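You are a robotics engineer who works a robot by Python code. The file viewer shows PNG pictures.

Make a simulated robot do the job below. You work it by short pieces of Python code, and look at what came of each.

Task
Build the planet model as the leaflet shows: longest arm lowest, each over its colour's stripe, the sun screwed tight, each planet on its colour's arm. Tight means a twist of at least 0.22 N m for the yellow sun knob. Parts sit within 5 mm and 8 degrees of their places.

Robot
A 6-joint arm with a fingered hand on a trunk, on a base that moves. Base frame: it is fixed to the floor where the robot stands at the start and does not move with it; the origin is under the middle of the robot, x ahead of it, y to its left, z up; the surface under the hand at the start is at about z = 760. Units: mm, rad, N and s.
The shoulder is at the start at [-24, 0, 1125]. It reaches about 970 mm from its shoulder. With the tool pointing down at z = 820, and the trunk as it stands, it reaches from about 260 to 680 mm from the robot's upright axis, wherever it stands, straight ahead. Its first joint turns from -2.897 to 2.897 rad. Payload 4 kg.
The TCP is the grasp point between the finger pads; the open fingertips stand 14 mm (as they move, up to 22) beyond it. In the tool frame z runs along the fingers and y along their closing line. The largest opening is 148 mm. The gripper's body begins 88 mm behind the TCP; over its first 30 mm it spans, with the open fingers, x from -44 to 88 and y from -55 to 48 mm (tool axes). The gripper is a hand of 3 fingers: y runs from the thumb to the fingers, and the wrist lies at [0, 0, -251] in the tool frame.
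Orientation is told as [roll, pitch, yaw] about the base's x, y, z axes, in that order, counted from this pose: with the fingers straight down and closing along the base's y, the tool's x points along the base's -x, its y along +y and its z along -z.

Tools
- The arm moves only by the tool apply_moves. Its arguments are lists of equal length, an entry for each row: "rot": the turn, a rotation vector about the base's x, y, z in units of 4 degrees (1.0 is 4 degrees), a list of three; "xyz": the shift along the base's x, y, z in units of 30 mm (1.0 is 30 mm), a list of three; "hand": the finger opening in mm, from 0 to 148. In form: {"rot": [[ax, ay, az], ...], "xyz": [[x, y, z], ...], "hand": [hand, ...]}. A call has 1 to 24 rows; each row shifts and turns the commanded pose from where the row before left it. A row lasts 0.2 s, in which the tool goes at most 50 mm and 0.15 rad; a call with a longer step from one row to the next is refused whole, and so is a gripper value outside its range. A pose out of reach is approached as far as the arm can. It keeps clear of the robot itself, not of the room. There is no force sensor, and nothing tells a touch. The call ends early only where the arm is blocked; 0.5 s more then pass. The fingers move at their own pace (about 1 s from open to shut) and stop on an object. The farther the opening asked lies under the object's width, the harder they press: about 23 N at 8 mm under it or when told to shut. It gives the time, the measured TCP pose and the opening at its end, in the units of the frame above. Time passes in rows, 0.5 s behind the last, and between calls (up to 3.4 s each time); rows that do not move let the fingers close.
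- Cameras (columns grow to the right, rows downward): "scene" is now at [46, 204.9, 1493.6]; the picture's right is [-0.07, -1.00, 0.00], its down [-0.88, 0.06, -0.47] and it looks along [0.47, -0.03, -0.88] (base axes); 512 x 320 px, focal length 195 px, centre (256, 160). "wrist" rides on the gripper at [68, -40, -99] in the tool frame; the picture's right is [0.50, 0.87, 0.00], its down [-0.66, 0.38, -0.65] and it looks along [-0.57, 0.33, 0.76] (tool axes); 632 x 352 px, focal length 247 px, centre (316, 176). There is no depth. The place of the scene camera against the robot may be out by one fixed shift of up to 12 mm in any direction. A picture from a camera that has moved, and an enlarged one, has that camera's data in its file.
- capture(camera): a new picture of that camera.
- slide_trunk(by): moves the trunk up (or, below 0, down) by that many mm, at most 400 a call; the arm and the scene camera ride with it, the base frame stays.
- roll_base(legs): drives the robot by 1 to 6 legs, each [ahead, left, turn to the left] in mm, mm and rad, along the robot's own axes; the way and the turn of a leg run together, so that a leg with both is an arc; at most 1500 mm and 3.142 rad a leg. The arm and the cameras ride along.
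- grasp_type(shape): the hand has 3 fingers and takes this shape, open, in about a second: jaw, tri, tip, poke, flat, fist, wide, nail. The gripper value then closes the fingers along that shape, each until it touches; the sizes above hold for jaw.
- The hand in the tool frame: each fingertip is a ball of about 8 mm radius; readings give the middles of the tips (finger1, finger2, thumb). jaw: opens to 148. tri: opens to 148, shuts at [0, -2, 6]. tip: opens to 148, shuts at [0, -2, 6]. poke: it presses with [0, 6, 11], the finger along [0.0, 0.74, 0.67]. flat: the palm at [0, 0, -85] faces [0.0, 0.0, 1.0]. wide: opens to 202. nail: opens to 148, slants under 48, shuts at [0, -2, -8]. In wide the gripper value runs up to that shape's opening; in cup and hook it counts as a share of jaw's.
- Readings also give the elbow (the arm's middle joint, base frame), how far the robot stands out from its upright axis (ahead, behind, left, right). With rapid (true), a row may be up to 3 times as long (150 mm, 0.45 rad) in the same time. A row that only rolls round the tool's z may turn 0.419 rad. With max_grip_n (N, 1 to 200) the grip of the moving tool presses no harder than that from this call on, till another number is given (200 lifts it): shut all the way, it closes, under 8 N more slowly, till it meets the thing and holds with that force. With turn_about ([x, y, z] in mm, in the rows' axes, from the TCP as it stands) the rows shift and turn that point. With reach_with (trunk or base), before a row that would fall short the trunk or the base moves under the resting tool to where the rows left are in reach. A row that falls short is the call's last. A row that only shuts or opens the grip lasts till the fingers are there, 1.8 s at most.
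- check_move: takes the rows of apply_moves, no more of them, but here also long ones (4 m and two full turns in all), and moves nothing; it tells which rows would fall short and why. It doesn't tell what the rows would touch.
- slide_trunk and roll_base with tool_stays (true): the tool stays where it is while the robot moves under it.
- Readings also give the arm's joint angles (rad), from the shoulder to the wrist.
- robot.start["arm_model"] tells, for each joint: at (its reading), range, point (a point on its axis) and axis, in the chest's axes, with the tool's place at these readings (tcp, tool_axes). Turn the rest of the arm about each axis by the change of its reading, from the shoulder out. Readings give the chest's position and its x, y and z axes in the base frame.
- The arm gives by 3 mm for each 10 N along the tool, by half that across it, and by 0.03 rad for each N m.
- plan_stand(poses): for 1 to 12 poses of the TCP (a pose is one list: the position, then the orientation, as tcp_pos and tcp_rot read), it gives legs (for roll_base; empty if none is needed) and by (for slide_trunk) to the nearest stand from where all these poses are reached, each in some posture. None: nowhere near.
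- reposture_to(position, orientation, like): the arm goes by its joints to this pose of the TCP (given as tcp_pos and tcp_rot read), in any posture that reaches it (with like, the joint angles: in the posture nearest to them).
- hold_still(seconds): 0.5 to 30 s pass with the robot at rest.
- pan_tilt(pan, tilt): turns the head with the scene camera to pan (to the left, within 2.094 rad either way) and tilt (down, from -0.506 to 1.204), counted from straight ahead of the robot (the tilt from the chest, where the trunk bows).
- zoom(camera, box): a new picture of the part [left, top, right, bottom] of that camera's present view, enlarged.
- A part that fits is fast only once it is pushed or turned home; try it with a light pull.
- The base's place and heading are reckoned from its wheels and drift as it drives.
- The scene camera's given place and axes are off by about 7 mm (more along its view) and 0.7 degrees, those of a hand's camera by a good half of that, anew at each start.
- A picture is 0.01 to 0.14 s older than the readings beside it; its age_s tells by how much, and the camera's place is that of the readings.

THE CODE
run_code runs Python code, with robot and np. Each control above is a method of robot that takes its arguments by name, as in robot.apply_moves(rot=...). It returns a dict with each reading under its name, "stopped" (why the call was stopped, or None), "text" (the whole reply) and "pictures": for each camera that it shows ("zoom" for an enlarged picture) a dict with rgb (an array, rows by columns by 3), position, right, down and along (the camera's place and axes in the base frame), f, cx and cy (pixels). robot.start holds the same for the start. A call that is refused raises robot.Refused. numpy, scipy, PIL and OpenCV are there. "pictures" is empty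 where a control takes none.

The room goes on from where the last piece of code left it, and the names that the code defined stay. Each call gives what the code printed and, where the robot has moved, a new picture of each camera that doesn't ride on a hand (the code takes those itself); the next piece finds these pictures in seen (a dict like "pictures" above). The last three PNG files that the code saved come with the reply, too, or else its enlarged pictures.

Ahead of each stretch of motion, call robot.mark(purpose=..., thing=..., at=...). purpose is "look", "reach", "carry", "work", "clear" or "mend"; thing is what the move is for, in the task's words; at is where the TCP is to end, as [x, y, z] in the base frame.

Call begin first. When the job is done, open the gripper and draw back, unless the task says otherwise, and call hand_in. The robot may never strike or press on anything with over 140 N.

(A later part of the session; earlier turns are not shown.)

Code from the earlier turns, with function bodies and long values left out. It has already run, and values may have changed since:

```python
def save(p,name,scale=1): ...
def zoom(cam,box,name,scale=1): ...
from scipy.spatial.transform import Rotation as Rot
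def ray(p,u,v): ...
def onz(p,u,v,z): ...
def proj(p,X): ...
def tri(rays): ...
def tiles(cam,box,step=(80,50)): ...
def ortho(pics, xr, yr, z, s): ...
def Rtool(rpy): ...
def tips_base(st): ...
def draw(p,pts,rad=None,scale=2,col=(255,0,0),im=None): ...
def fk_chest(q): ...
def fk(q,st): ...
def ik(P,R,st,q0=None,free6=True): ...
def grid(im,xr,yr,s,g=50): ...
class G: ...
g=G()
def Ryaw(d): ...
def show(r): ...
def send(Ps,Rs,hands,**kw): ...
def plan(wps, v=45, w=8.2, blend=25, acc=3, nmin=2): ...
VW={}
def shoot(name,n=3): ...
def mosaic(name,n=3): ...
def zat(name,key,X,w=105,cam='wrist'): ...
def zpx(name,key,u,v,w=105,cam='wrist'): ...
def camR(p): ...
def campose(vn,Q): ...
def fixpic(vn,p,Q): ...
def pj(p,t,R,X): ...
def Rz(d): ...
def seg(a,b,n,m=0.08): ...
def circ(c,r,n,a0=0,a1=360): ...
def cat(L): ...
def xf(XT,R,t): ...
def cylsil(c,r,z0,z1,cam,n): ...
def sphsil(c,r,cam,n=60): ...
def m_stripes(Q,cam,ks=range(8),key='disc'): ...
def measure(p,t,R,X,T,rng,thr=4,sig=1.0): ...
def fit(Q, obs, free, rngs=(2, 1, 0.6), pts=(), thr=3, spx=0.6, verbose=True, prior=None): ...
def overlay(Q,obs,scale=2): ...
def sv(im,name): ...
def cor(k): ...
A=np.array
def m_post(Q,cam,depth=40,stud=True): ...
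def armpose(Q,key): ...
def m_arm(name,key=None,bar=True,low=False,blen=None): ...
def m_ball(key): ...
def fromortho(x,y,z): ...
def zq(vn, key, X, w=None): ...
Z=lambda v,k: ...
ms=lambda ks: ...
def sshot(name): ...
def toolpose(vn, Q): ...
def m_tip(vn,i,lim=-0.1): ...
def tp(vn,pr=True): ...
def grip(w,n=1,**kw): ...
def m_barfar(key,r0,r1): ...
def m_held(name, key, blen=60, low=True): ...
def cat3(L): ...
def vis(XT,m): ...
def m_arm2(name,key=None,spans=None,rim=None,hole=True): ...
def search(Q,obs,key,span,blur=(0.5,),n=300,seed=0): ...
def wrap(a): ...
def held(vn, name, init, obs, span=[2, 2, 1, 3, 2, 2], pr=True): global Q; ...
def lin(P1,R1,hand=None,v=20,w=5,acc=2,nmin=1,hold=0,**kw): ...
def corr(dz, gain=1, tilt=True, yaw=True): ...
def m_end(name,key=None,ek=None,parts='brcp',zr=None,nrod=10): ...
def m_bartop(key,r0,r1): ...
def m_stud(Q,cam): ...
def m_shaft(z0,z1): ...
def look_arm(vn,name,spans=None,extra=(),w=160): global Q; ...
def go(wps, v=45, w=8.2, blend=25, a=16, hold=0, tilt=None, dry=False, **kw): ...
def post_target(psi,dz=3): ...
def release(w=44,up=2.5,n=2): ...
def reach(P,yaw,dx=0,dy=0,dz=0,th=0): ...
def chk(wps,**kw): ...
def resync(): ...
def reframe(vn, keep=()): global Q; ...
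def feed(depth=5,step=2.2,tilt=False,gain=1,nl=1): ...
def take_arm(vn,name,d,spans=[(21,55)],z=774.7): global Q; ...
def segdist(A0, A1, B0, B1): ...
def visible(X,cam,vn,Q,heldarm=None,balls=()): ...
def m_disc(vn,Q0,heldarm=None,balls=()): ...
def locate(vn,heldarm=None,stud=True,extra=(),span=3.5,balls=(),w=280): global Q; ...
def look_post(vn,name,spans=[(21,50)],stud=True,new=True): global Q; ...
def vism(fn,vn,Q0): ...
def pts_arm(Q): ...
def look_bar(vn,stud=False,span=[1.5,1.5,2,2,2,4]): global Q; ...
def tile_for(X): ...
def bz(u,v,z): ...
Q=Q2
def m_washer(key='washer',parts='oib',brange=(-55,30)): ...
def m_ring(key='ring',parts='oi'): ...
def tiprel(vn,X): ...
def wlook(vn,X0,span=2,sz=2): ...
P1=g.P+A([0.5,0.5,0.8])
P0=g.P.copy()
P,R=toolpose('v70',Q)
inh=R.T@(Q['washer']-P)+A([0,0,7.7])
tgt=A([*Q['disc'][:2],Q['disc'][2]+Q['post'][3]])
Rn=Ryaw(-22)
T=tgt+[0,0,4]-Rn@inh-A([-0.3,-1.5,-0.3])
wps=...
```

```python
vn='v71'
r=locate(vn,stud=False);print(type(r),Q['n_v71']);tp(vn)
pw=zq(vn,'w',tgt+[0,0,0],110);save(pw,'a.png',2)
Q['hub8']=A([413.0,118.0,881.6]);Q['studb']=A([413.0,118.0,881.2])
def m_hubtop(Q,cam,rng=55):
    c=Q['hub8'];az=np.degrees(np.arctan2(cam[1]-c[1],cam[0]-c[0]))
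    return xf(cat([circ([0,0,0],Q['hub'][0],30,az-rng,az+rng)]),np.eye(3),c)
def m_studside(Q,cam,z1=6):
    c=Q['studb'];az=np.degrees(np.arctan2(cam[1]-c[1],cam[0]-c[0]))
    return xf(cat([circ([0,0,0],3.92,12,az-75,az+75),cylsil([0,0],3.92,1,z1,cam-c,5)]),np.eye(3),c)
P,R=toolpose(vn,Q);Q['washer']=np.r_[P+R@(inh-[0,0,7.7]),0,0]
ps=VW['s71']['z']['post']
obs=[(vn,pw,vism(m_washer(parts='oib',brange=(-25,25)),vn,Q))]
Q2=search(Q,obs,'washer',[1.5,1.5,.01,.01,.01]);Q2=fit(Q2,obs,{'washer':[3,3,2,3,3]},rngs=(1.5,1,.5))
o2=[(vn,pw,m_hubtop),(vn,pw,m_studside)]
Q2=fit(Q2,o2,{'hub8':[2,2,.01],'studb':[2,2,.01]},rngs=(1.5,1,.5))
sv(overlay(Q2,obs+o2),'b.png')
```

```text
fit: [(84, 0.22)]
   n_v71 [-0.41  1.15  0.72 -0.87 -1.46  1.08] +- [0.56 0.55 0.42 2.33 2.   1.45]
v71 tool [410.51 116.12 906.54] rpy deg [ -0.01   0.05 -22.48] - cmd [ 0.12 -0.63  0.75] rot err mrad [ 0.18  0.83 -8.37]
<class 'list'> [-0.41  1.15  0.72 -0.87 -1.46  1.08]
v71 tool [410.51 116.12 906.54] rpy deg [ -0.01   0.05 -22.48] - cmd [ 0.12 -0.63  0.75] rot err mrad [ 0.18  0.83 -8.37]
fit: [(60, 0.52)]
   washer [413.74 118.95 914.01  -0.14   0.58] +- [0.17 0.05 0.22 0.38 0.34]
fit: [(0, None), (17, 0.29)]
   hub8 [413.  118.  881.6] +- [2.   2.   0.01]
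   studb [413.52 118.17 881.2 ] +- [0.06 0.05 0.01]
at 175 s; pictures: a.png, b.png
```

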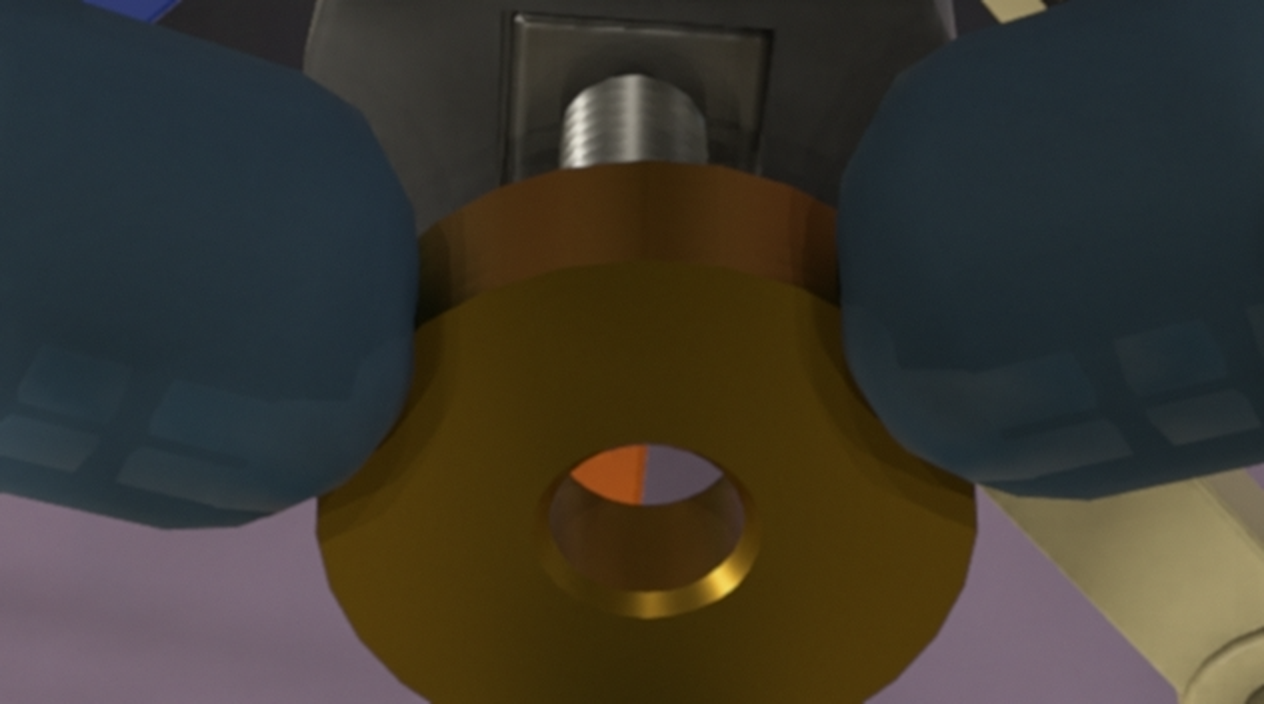

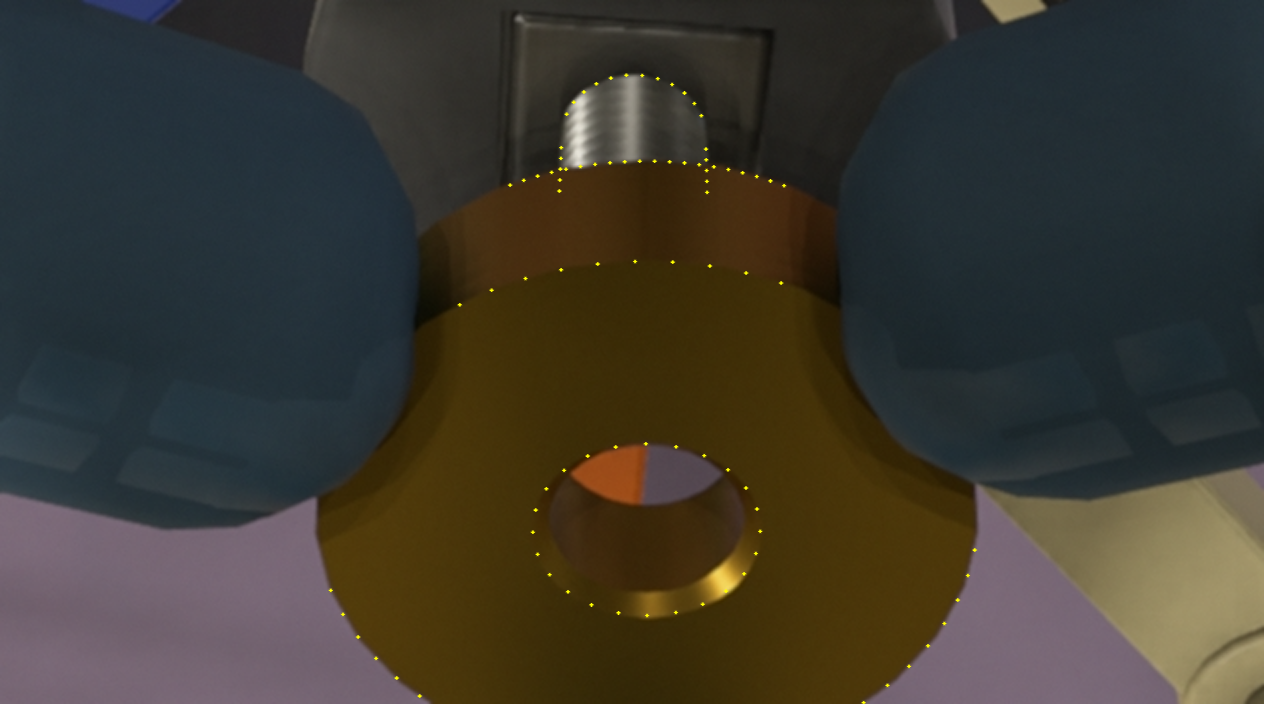

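```python
P0=g.P.copy();dz=Q2['washer'][2]-7.7-881.9;print(dz)
Ps=[P0+A([-.3,-.6,-z]) for z in (1.5,3.5,5.5,8,12,17,21,dz-1,dz)]
send(Ps,[g.R]*len(Ps),[0]*len(Ps))
vn='v72';shoot(vn,0);Q['n_'+vn]=np.zeros(6);locate(vn,stud=False)
pw=zq(vn,'w',A([413,118,890]),130)
P,R=toolpose(vn,Q);Q['washer']=np.r_[P+R@(inh-[0,0,7.7]),0,0]
obs=[(vn,pw,vism(m_washer(parts='ob',brange=(-25,25)),vn,Q))]
Q2=search(Q,obs,'washer',[1.5,1.5,.01,.01,.01]);Q2=fit(Q2,obs,{'washer':[3,3,2,3,3]},rngs=(1.5,1,.5));sv(overlay(Q2,obs),'a.png')
sshot('s72');Q['n_s72']=np.zeros(6);save(zq('s72','post',A([413,118,888]),45),'b.png',2)
```

```text
24.409861641404405
t 177.2 tcp [410.2, 117.0, 881.1] [-0.003, 0.003, -0.39] err [ 0.11  0.85 -0.28] w 26.3 stop None
   tips [[18.0, 10.4, -8.9], [-19.4, 11.0, -8.4], [-1.4, -17.7, -9.2]] q [-0.41, 0.173, 0.0, 1.943, -0.103, 0.848, -0.719] chest [-37.9, -45.7, 1002.2] xy [31.7, -44.5, -0.012]
fit: [(76, 0.24)]
   n_v72 [-0.22  0.7   0.68 -0.74 -0.66 -0.16] +- [0.5  0.5  0.36 2.34 1.97 1.44]
v72 tool [411.03 114.81 880.81] rpy deg [ -0.08   0.14 -22.49] - cmd [ 0.94 -1.34 -0.57] rot err mrad [-0.29  2.83 -8.5 ]
fit: [(48, 0.21)]
   washer [414.52 117.72 888.19   0.39  -0.5 ] +- [0.17 0.07 0.23 0.44 0.34]
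at 177 s; pictures: scene, a.png, b.png
```

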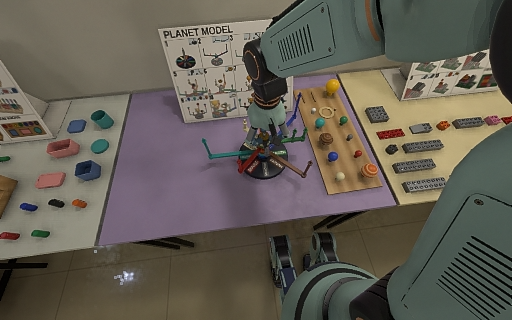

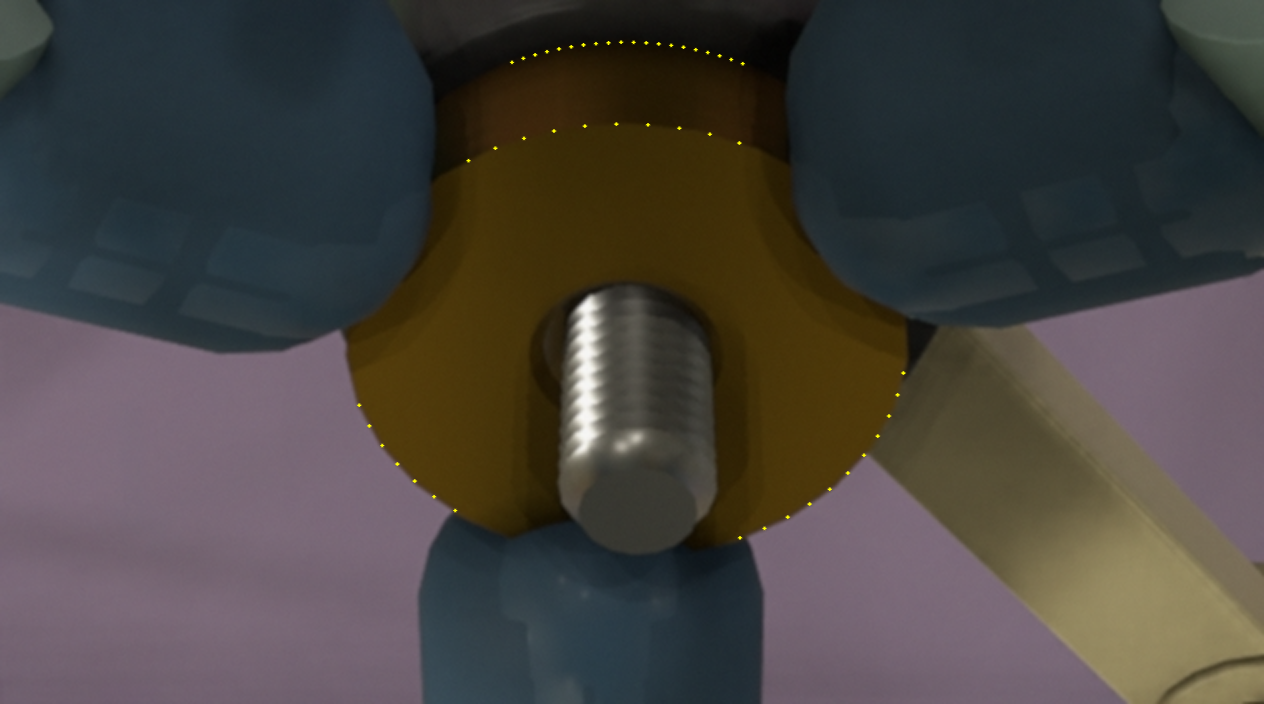

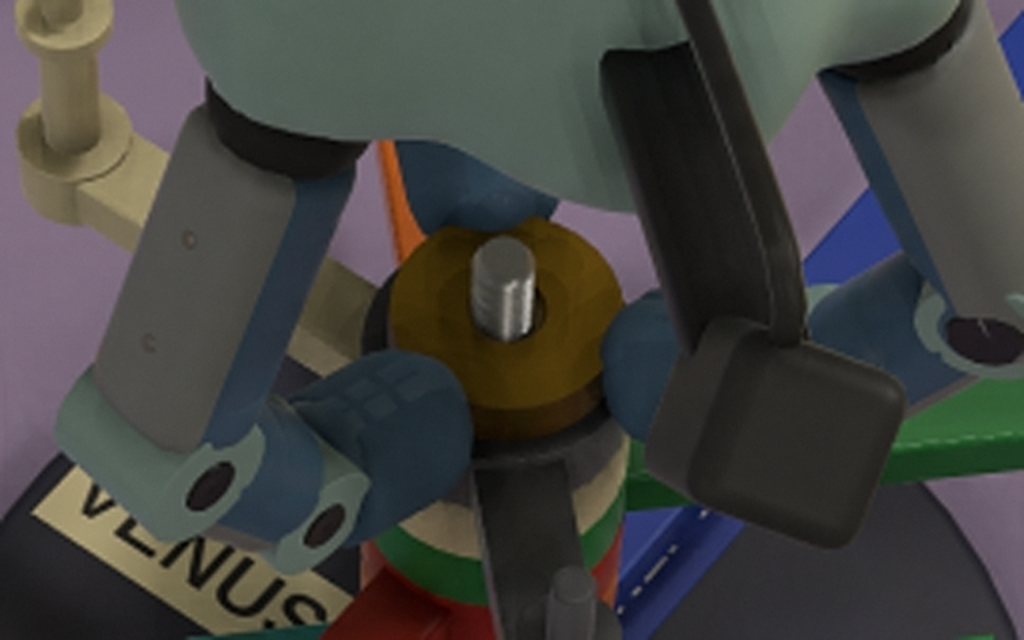

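```python
print(g.inh)
robot.mark(purpose='clear',thing='washer',at=[411,116,945])
send([g.P+[0,0,.5]]*2,[g.R]*2,[44]*2,max_grip_n=20)
go([[g.P[0],g.P[1],915,-22,44],[g.P[0]+8,g.P[1]-8,945,-22,58]],blend=10)
shoot('v73');Q['n_v73']=np.zeros(6);locate('v73',stud=True);save(mosaic('v73'),'a.png',1)
sshot('s73');Q['n_s73']=np.zeros(6);save(zq('s73','post',A([413,118,930]),70),'b.png',2)
```

```text
(array([-0.44,  2.11,  2.22]), array([[ 0.84, -0.54, -0.04],
       [-0.54, -0.84, -0.  ],
       [-0.03,  0.02, -1.  ]]))
t 178.5 tcp [410.2, 117.0, 881.3] [-0.001, 0.003, -0.39] err [ 0.11  0.85 -0.58] w 42.3 stop None
   tips [[25.3, 14.5, -8.4], [-25.5, 15.2, -7.7], [-0.9, -29.9, -7.8]] q [-0.41, 0.173, 0.0, 1.943, -0.103, 0.848, -0.719] chest [-37.9, -45.7, 1002.2] xy [31.7, -44.5, -0.012]
t 179.8 tcp [418.0, 109.1, 944.5] [-0.001, 0.003, -0.39] err [-0.09  0.95 -0.5 ] w 57.5 stop None
   tips [[32.0, 18.7, -2.4], [-31.3, 18.7, -2.4], [0.0, -37.0, -3.4]] q [-0.398, 0.093, 0.0, 1.845, -0.087, 1.025, -0.756] chest [-37.9, -45.7, 1002.2] xy [31.7, -44.5, -0.012]
fit: [(69, 0.26), (30, 0.25)]
   n_v73 [-1.29 -0.77  0.43 -3.15 -0.26  2.16] +- [0.22 0.18 0.59 1.31 1.16 1.02]
v73 tool [418.33 106.49 945.06] rpy deg [  0.1    0.07 -22.44] - cmd [ 0.25 -1.66  0.06] rot err mrad [ 2.03  0.49 -7.76]
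at 180 s; pictures: scene, a.png, b.png
```

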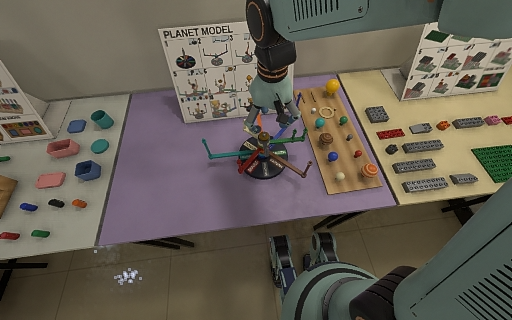

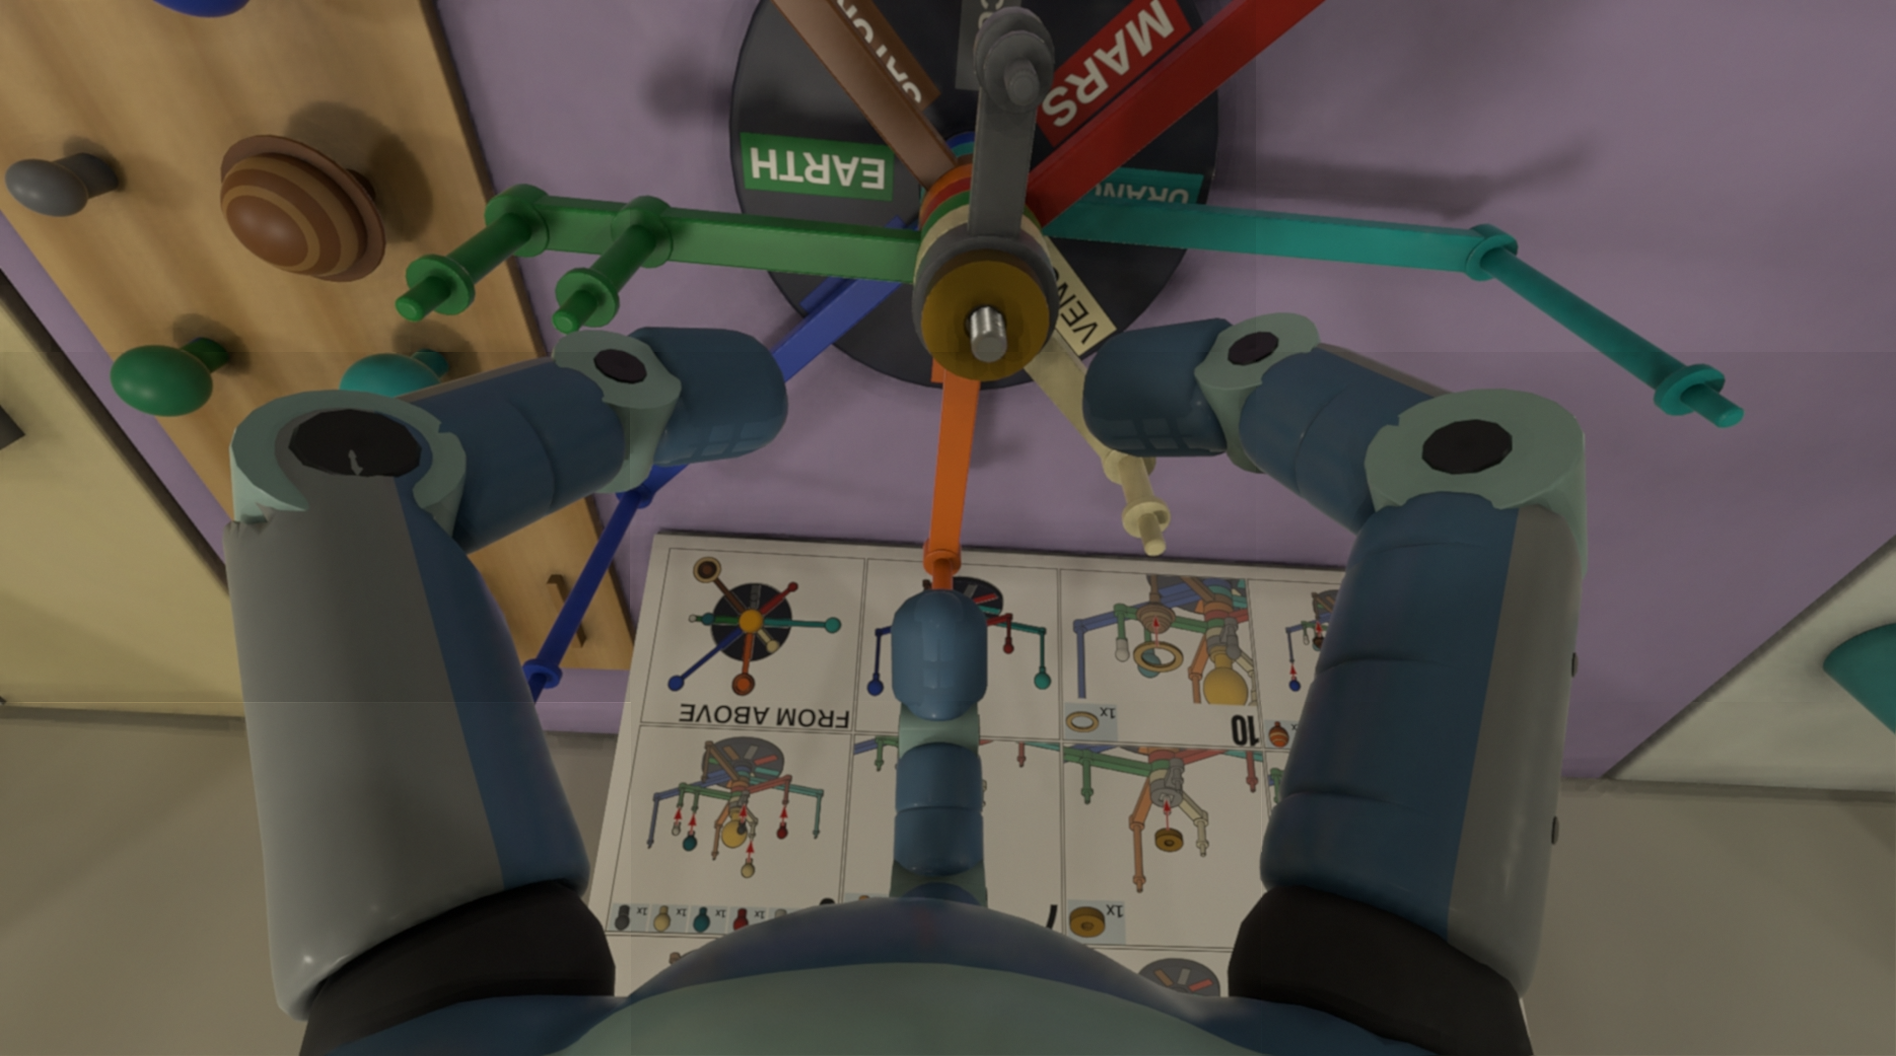

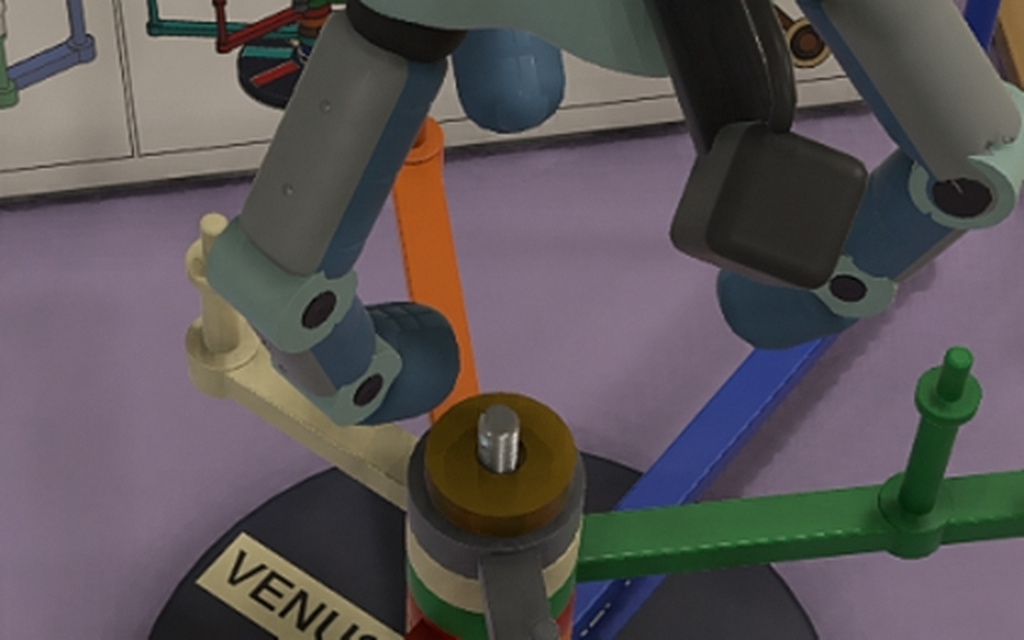

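```python
robot.mark(purpose='reach',thing='sun',at=[676,-181.5,815])
r=robot.grasp_type(shape='jaw');g.st=r;g.hand=148;print(r['grip_width'],r['tcp_pos'])
wps=[[590,-70,942,10,72],[668,-172,885,30,72],[676,-181,856,30,72,20]]
chk(wps,blend=[50,20]);go(wps,blend=[50,20])
shoot('v74');Q['n_v74']=np.zeros(6);tp('v74');save(mosaic('v74'),'a.png',1)
```

```text
140.4 [417.9, 109.2, 944.3]
13 every row is in reach
t 183.7 tcp [673.9, -181.5, 854.1] [0.002, -0.003, 0.521] err [-2.1 -0.5 -1.9] w 71.8 stop None
   tips [[37.7, 21.9, 5.9], [-37.8, 22.8, 5.9], [0.1, -43.5, 6.0]] q [0.195, 0.901, 0.0, 0.663, 0.042, 1.382, -2.304] chest [-37.8, -45.7, 1002.2] xy [31.7, -44.5, -0.012]
v74 tool [ 675.75 -183.54  856.2 ] rpy deg [ 0.03 -0.07 29.93] - cmd [-0.25 -2.54  0.2 ] rot err mrad [ 1.   -0.77 -1.28]
at 184 s; pictures: scene, a.png
```

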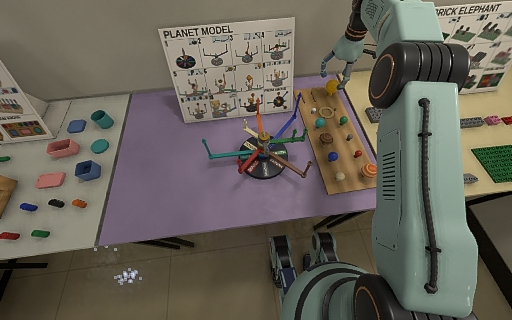

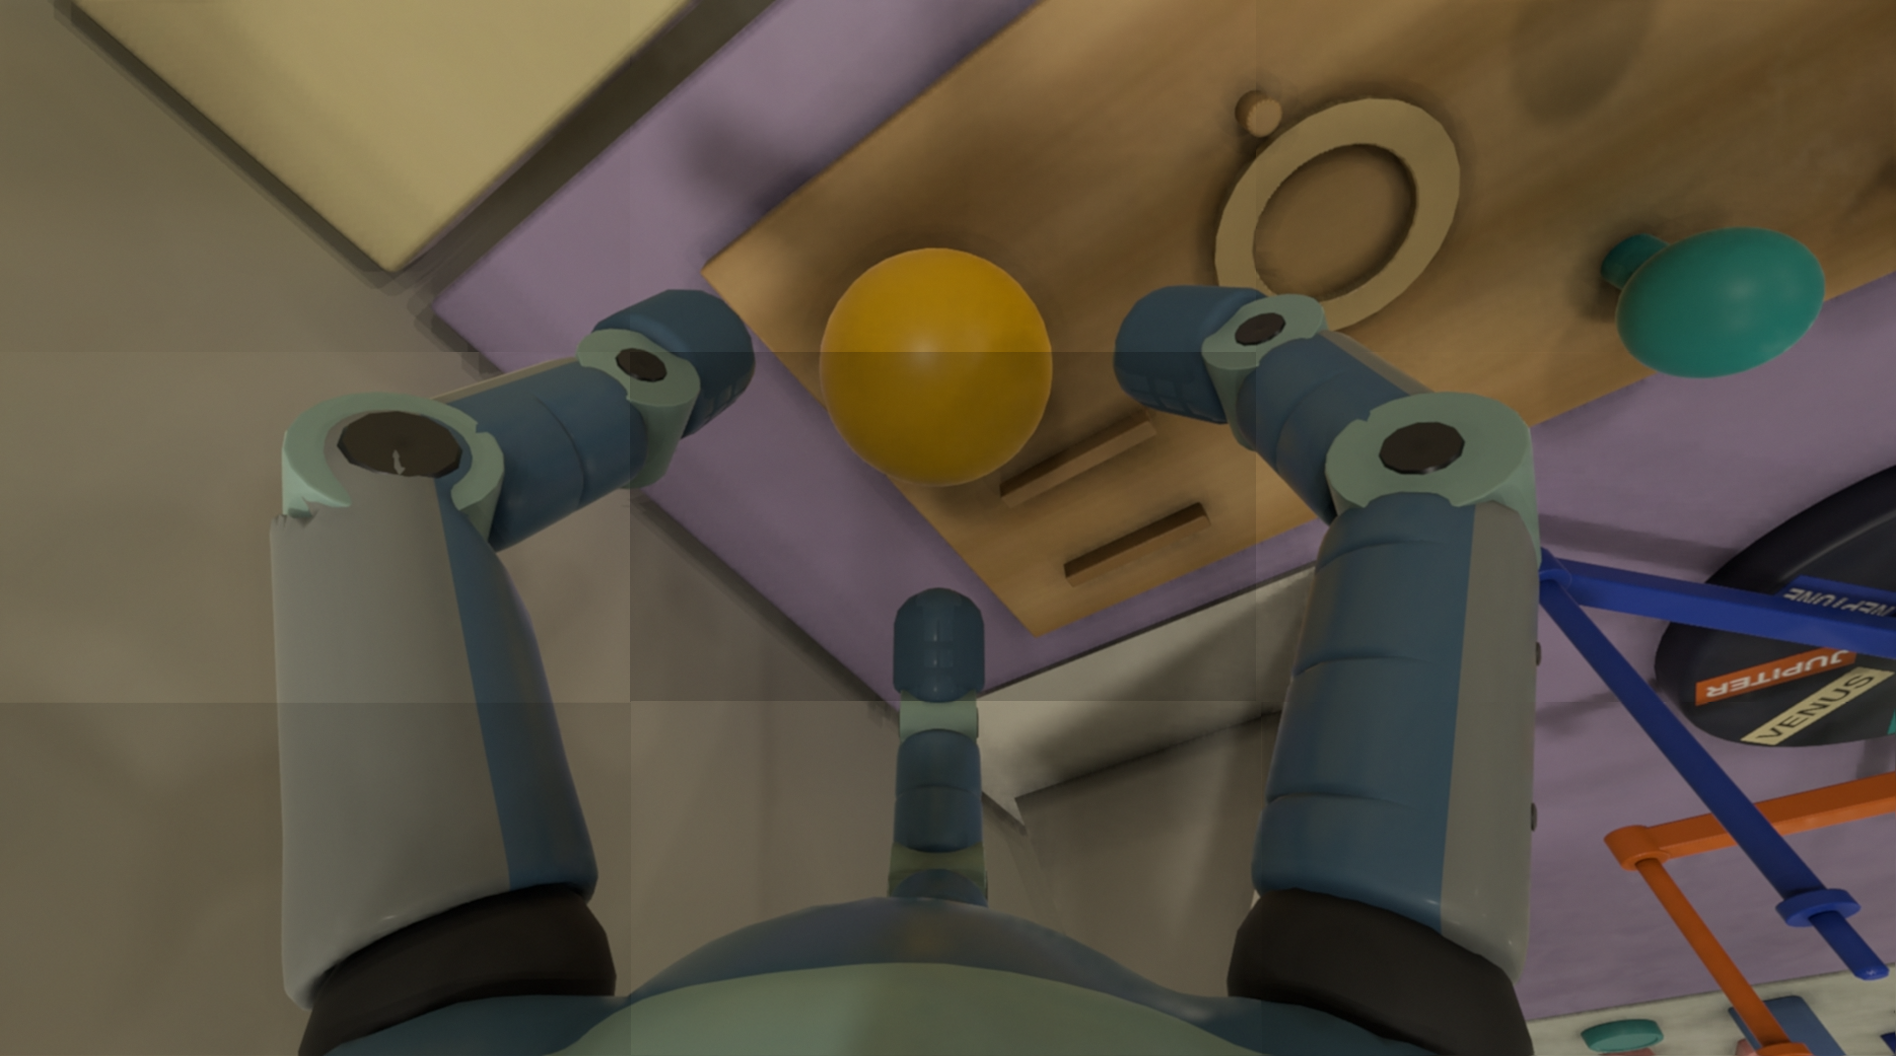

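```python
vn='v74'
ps=zq(vn,'sun',A(Q['b_sun'][:3]),170)
Q2=search(Q,[(vn,ps,m_ball('b_sun'))],'b_sun',[3,3,2,.01]);Q2=fit(Q2,[(vn,ps,m_ball('b_sun'))],{'b_sun':[5,5,.5,1]},rngs=(1.5,1,.5))
sshot('s74');Q2['n_s74']=Q['n_s74']=np.zeros(6);ss=zq('s74','sun',A(Q['b_sun'][:3])-[0,0,12],50);save(ss,'b.png',2)
pr=zq(vn,'ring',A(Q['ring']),150);save(pr,'a.png',2)
sr=zq('s74','ring',A(Q['ring']),40);save(sr,'c.png',2)
```

```text
fit: [(60, 0.24)]
   b_sun [ 675.91 -182.97  814.05   25.75] +- [0.15 0.24 0.5  0.09]
at 184 s; pictures: b.png, a.png, c.png
```

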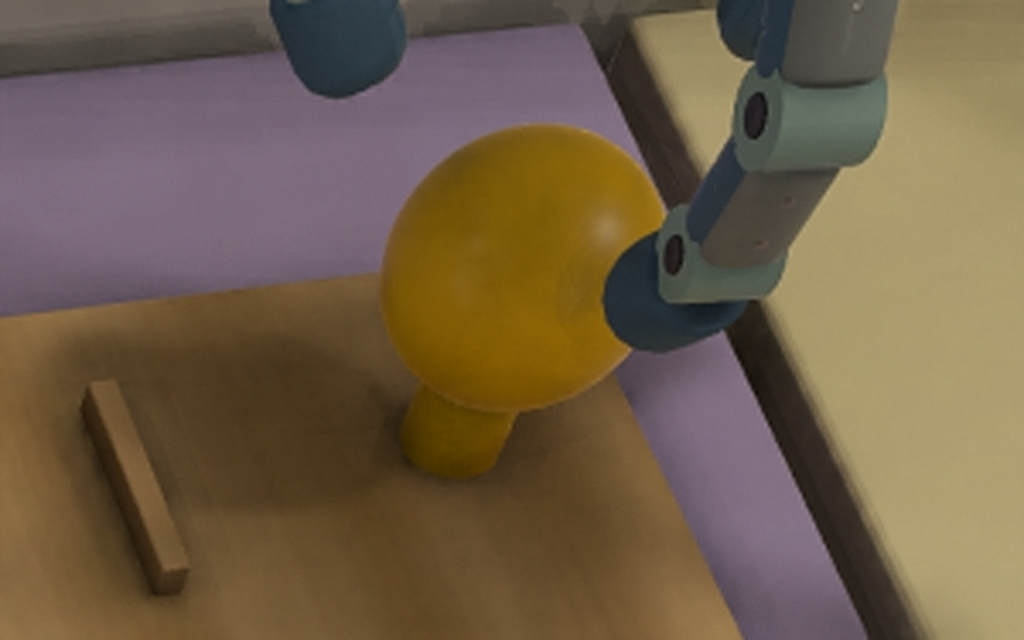

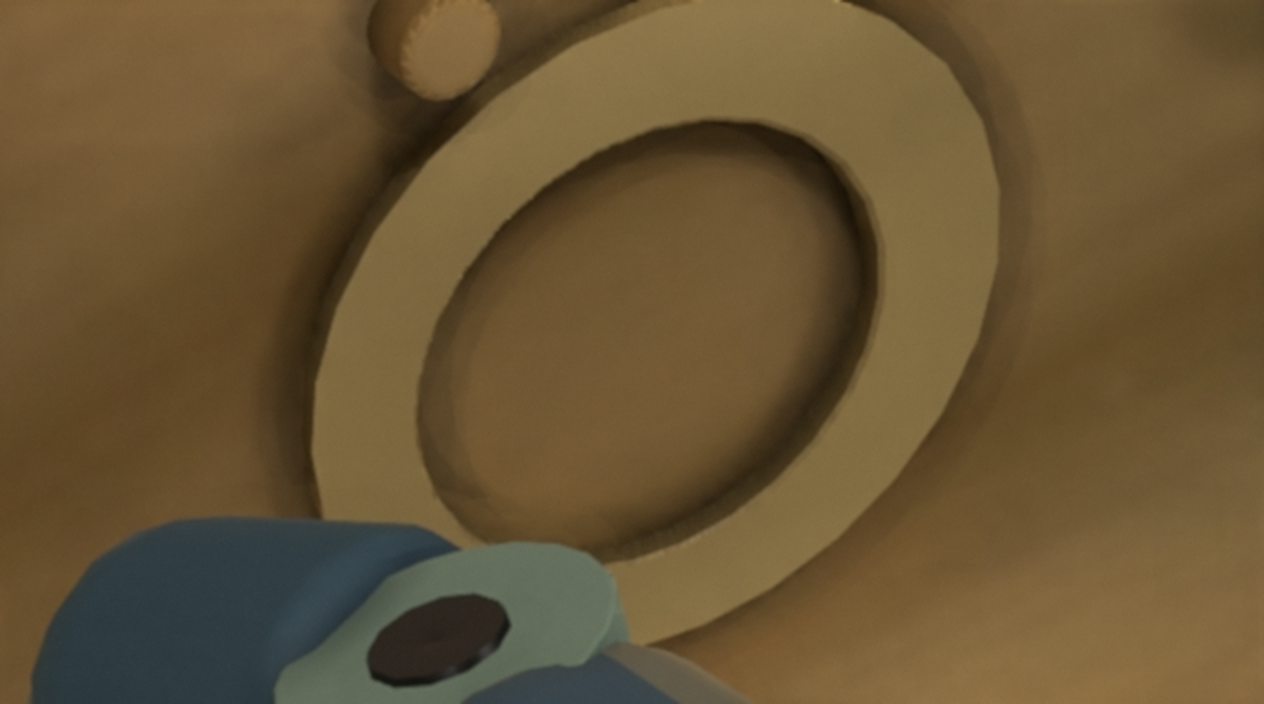

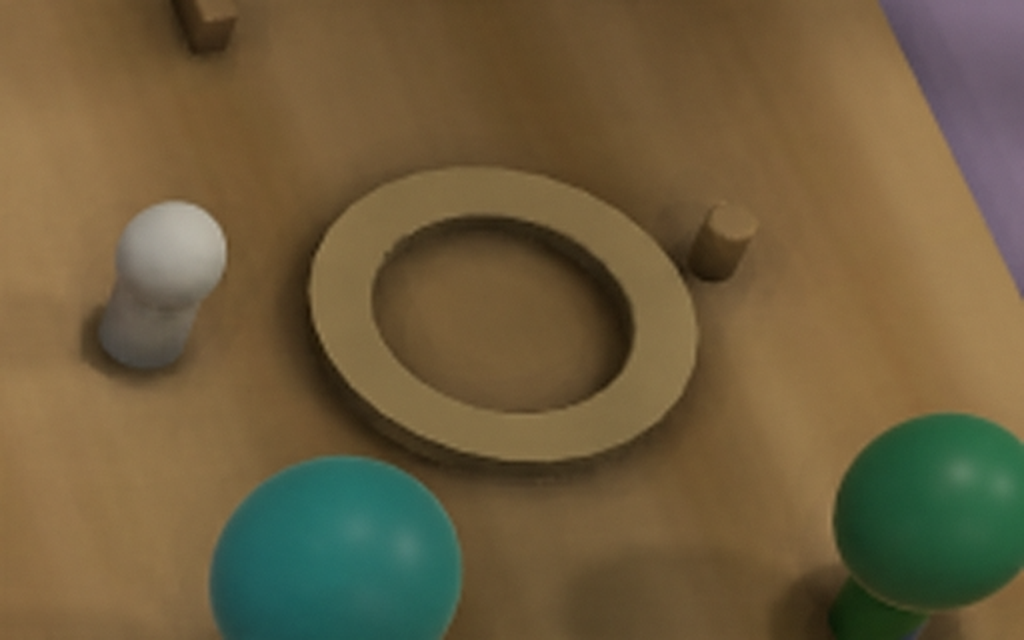

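```python
def m_stem(key,skey,zr=(1,9),arc=70):
    # stem under a ball: Q[skey]=[radius, ball centre to stem foot]; optional tilt in Q[key][4:6]
    def f(Q,cam):
        b=Q[key];r,L=Q[skey];c=A(b[:3]);R=np.eye(3) if len(b)<6 else Rot.from_rotvec(np.radians([b[4],b[5],0])).as_matrix()
        cl=R.T@(cam-c);az=np.degrees(np.arctan2(cl[1],cl[0]))
        X,T=cat([circ([0,0,-L],r,16,az-arc,az+arc),cylsil([0,0],r,-L+zr[0],-L+zr[1],cl,6)])[:2]
        X=X@R.T+c;T=T@R.T
        return X,T
    return f
def occl(fn,key,Q0,cam0,m=0.8):
    X=fn(Q0,cam0)[0];b=Q0[key];d=X-cam0;d/=np.linalg.norm(d,axis=1)[:,None];c=A(b[:3])-cam0
    ok=np.linalg.norm(np.cross(d,c),axis=1)>b[3]+m
    def f(Q,cam):
        o=fn(Q,cam);return o[0],o[1],(ok&o[2] if len(o)>2 else ok)
    return f
Q['st_sun']=A([8.5,46.]);Q['b_sun']=A([676,-182,812.,25.55])
cs=A(fixpic('s74',ss,Q)['position'])
obs=[('v74',ps,m_ball('b_sun')),('v59',VW['v59']['z']['sun'],vism(m_ball('b_sun'),'v59',Q)),('s74',ss,m_ball('b_sun'))]
Q2=fit(Q,obs,{'b_sun':[3,3,3,1],'n_v74':[1,1,1,2,2,2],'n_v59':[1,1,1,2,2,2],'n_s74':[.5,.5,.5,1,1,1]},rngs=(3,2,1,.6))
o2=[('s74',ss,occl(m_stem('b_sun','st_sun'),'b_sun',Q2,cs))]
Q2=fit(Q2,o2,{'st_sun':[2,4]},rngs=(3,2,1))
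sv(overlay(Q2,obs[2:]+o2),'a.png')
for n in ['v74','v59']:
    P,R=toolpose(n,Q2);print(n,P-VW[n]['P'])
```

```text
fit: [(60, 0.57), (37, 0.27), (55, 0.32)]
   b_sun [ 675.91 -181.86  812.39   25.76] +- [0.72 0.63 0.77 0.08]
   n_v74 [ 0.44 -0.2   1.41 -0.07  0.31  0.06] +- [0.75 0.65 0.65 1.93 1.95 2.  ]
   n_v59 [-0.28  0.23 -0.16 -0.15 -0.2  -0.03] +- [0.63 0.62 0.71 1.94 1.94 1.99]
   n_s74 [ 0.15 -0.13 -0.18  0.61  0.69  0.02] +- [0.46 0.46 0.49 0.76 0.75 0.94]
fit: [(28, 0.22)]
   st_sun [ 9.79 43.22] +- [0.14 0.23]
v74 [-0.27 -1.63 -0.99]
v59 [-1.53 -1.51 -1.2 ]
at 184 s; pictures: a.png
```

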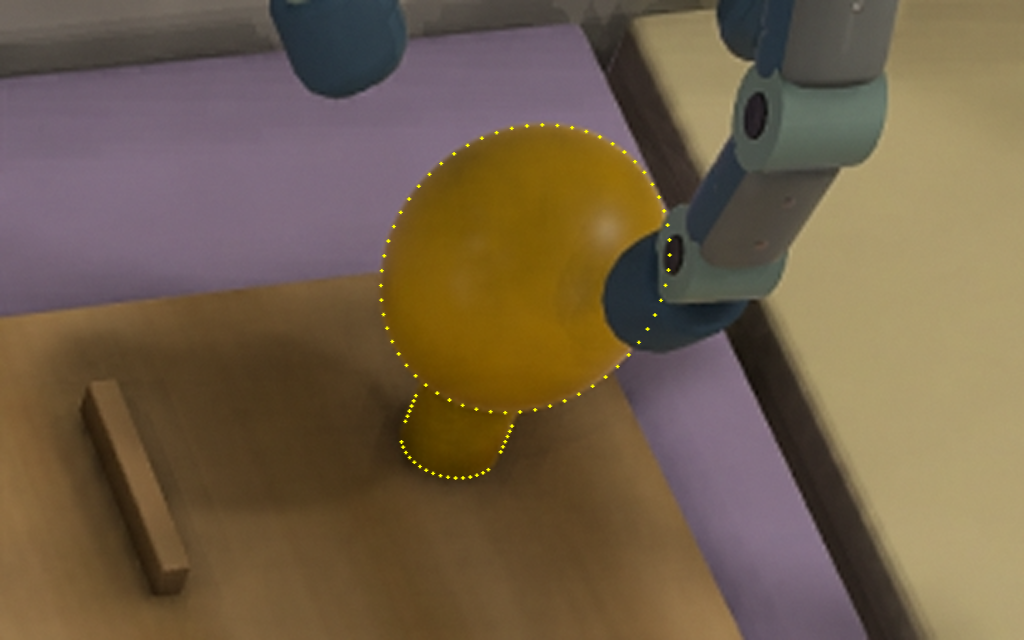

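```python
for k in ['b_sun','st_sun','n_v74','n_v59','n_s74']: Q[k]=Q2[k]
c0=A([-0.9,2.2,0.])
P,R=toolpose('v74',Q);bias=P-g.P
T=A(Q['b_sun'][:3])-R@c0+[0,0,4.0]-bias*A([.6,.8,1]);print(T)
go([[T[0],T[1],T[2]+15,30,72],[T[0],T[1],T[2],30,72,10]],blend=8)
def blook(vn,key,X0,w=200,free=(3,3,3,.01),span=2,show_=True,shot=True):
    if shot: shoot(vn,0);Q['n_'+vn]=np.zeros(6)
    Q2=dict(Q);Q2[key]=np.r_[X0,Q[key][3]]
    p=zq(vn,key,A(X0),w);ob=[(vn,p,vism(m_ball(key),vn,Q2))]
    Q2=search(Q2,ob,key,[span,span,span/2,.001]);ob=[(vn,p,vism(m_ball(key),vn,Q2))]
    Q2=fit(Q2,ob,{key:list(free)},rngs=(1.5,1,.5));P,R=toolpose(vn,Q2);ih=R.T@(Q2[key][:3]-P);print('in tool',ih,'tool-cmd',P-g.P)
    if show_: sv(overlay(Q2,ob),'a.png')
    return Q2[key],ih
b,ih=blook('v75','b_sun',Q['b_sun'][:3],260)
```

```text
[ 676.39 -182.92  817.38]
t 184.9 tcp [675.4, -182.9, 816.3] [0.002, -0.003, 0.521] err [-0.99  0.02 -1.08] w 71.8 stop None
   tips [[37.7, 21.9, 5.9], [-37.8, 22.8, 5.9], [0.1, -43.5, 6.0]] q [0.195, 0.93, 0.0, 0.712, 0.042, 1.302, -2.307] chest [-38.0, -45.7, 1002.2] xy [31.7, -44.5, -0.012]
fit: [(60, 0.48)]
   b_sun [ 674.02 -182.24  812.36   25.76] +- [0.08 0.13 0.21 0.01]
in tool [-1.16  2.22  4.76] tool-cmd [-2.28 -1.83 -0.26]
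at 185 s; pictures: scene, a.png
```

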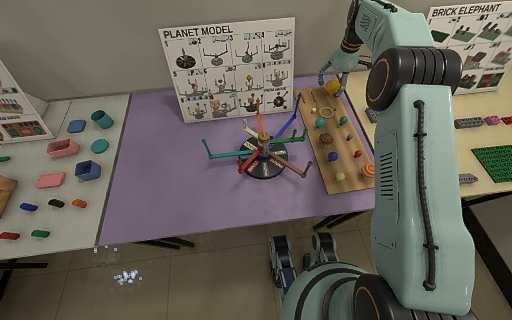

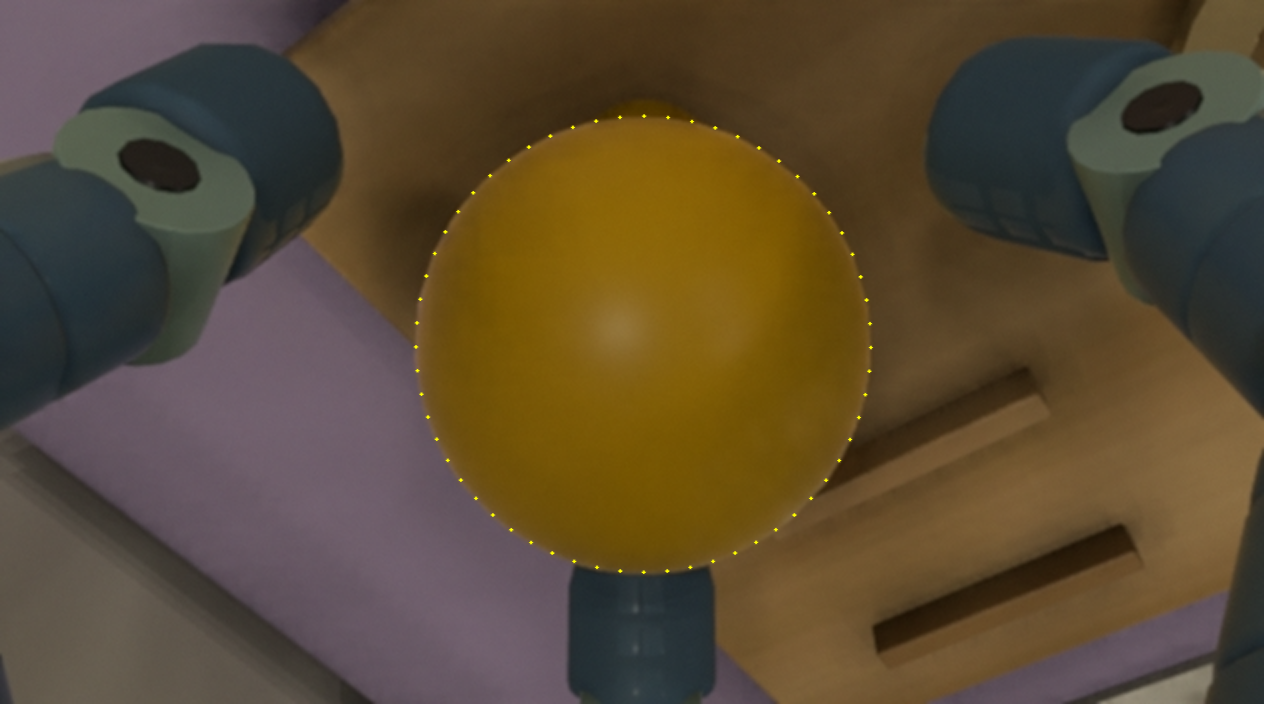

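```python
grip(38,max_grip_n=15)
robot.mark(purpose='carry',thing='sun',at=[413,118,950])
P0=g.P.copy()
go([[P0[0],P0[1],P0[2]+14,30,38,6],[P0[0],P0[1],P0[2]+32,30,38,14]],blend=2)
b,ih=blook('v76','b_sun',b[:3]+[0,0,32],260)
sshot('s76');Q['n_s76']=np.zeros(6);ss=zq('s76','sun',A(b[:3])-[0,0,35],55);save(ss,'b.png',2)
```

```text
t 185.9 tcp [675.5, -182.8, 815.9] [0.002, -0.003, 0.521] err [-0.89  0.12 -1.48] w 47.7 stop None
   tips [[26.1, 15.8, 4.7], [-26.3, 14.1, 4.9], [0.2, -29.6, 5.0]] q [0.195, 0.93, 0.0, 0.714, 0.042, 1.3, -2.307] chest [-37.9, -45.7, 1002.2] xy [31.7, -44.5, -0.012]
t 187.3 tcp [677.0, -182.4, 847.8] [0.001, -0.003, 0.521] err [ 0.61  0.52 -1.58] w 47.3 stop None
   tips [[26.1, 15.8, 4.7], [-26.3, 14.1, 4.9], [0.2, -29.6, 5.0]] q [0.197, 0.909, 0.0, 0.665, 0.04, 1.37, -2.306] chest [-37.9, -45.7, 1002.2] xy [31.7, -44.5, -0.012]
fit: [(46, 0.47)]
   b_sun [ 675.3  -183.2   844.22   25.76] +- [0.12 0.14 0.23 0.01]
in tool [-0.25  1.22  3.94] tool-cmd [-0.7  -1.46 -1.22]
at 187 s; pictures: scene, a.png, b.png
```

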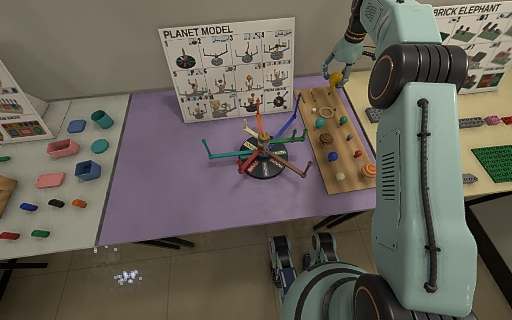

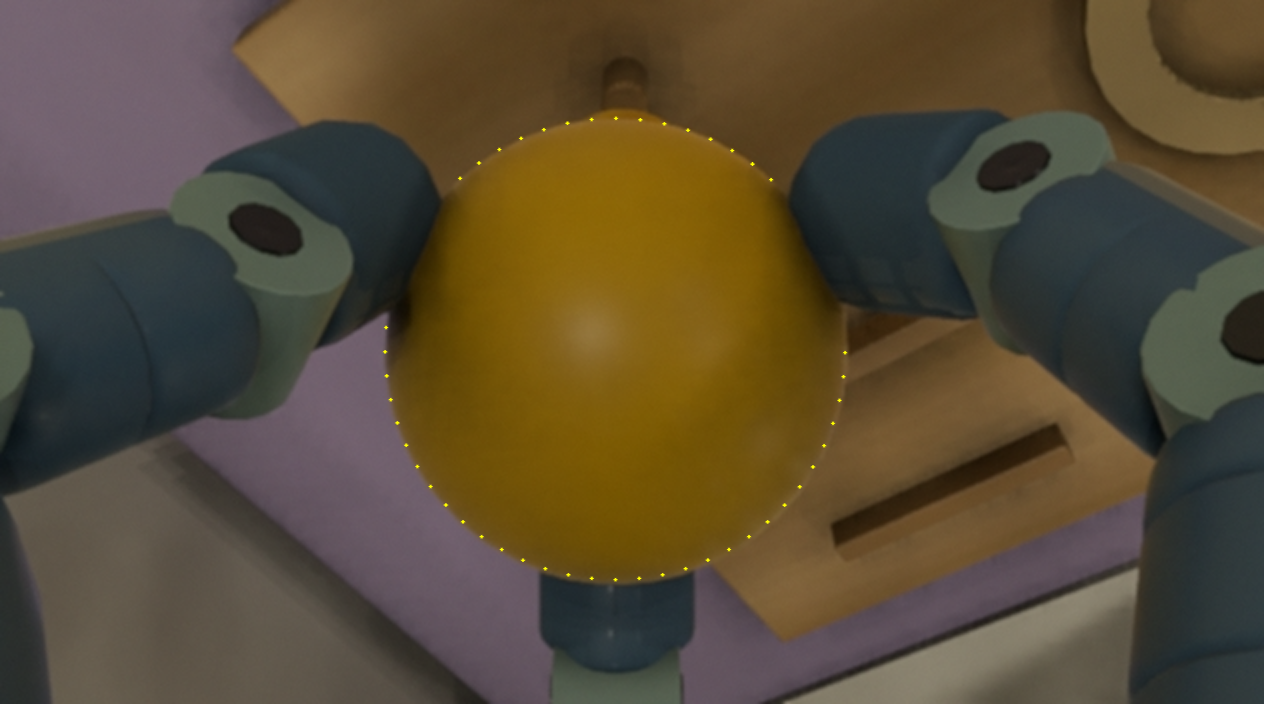

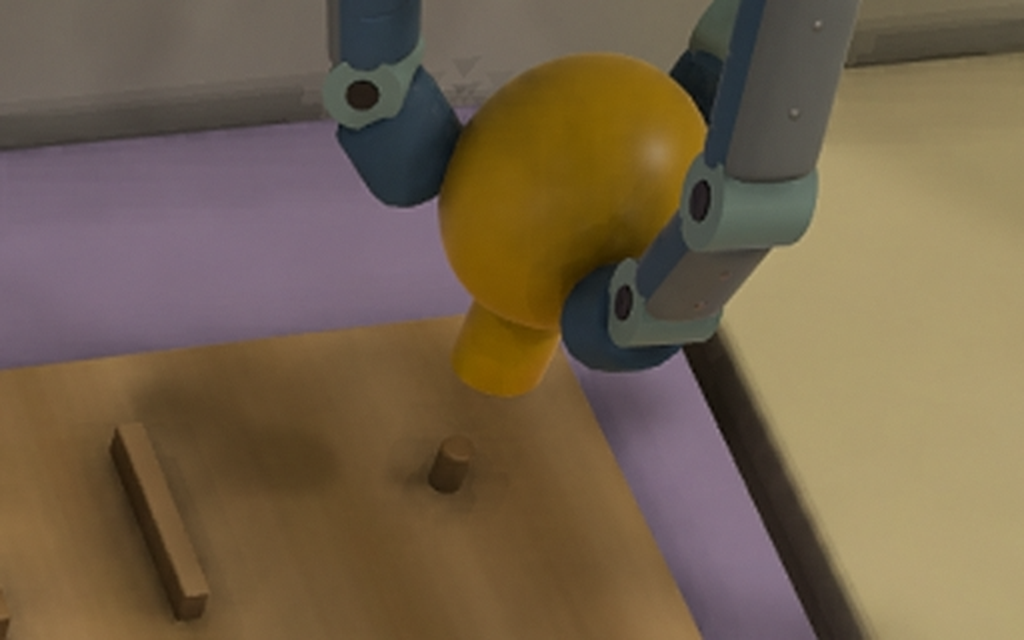

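```python
g.sih=ih
Rn=Ryaw(104);T=A([413.3,118.0,901.4+45+5])-Rn@ih-A([0,-1,0])
wps=[[660,-160,895,33,38],[595,-72,975,52,38],[T[0]+8,T[1]-8,975,102,38],[T[0],T[1],T[2]+6,104,38,12],[T[0],T[1],T[2],104,38,5]]
chk(wps,blend=[25,40,20,3]);go(wps,v=42,a=13,blend=[25,40,20,3])
shoot('v77');Q['n_v77']=np.zeros(6);tp('v77');save(mosaic('v77'),'a.png',1)
sshot('s77');Q['n_s77']=np.zeros(6);ss=zq('s77','sun',A([413,118,925]),55);save(ss,'b.png',2)
```

```text
16 every row is in reach
t 191.1 tcp [415.1, 119.9, 955.2] [0.002, -0.001, 1.808] err [ 0.56  0.84 -0.14] w 47.4 stop None
   tips [[26.1, 15.8, 4.7], [-26.3, 14.1, 4.9], [0.2, -29.6, 5.0]] q [-0.429, 0.086, 0.0, 1.829, -0.094, 1.049, -2.922] chest [-37.9, -45.7, 1002.2] xy [31.7, -44.5, -0.012]
v77 tool [415.04 119.28 954.85] rpy deg [  0.07  -0.09 103.53] - cmd [ 0.5   0.22 -0.49] rot err mrad [ 1.2   1.51 -8.2 ]
at 191 s; pictures: scene, a.png, b.png
```

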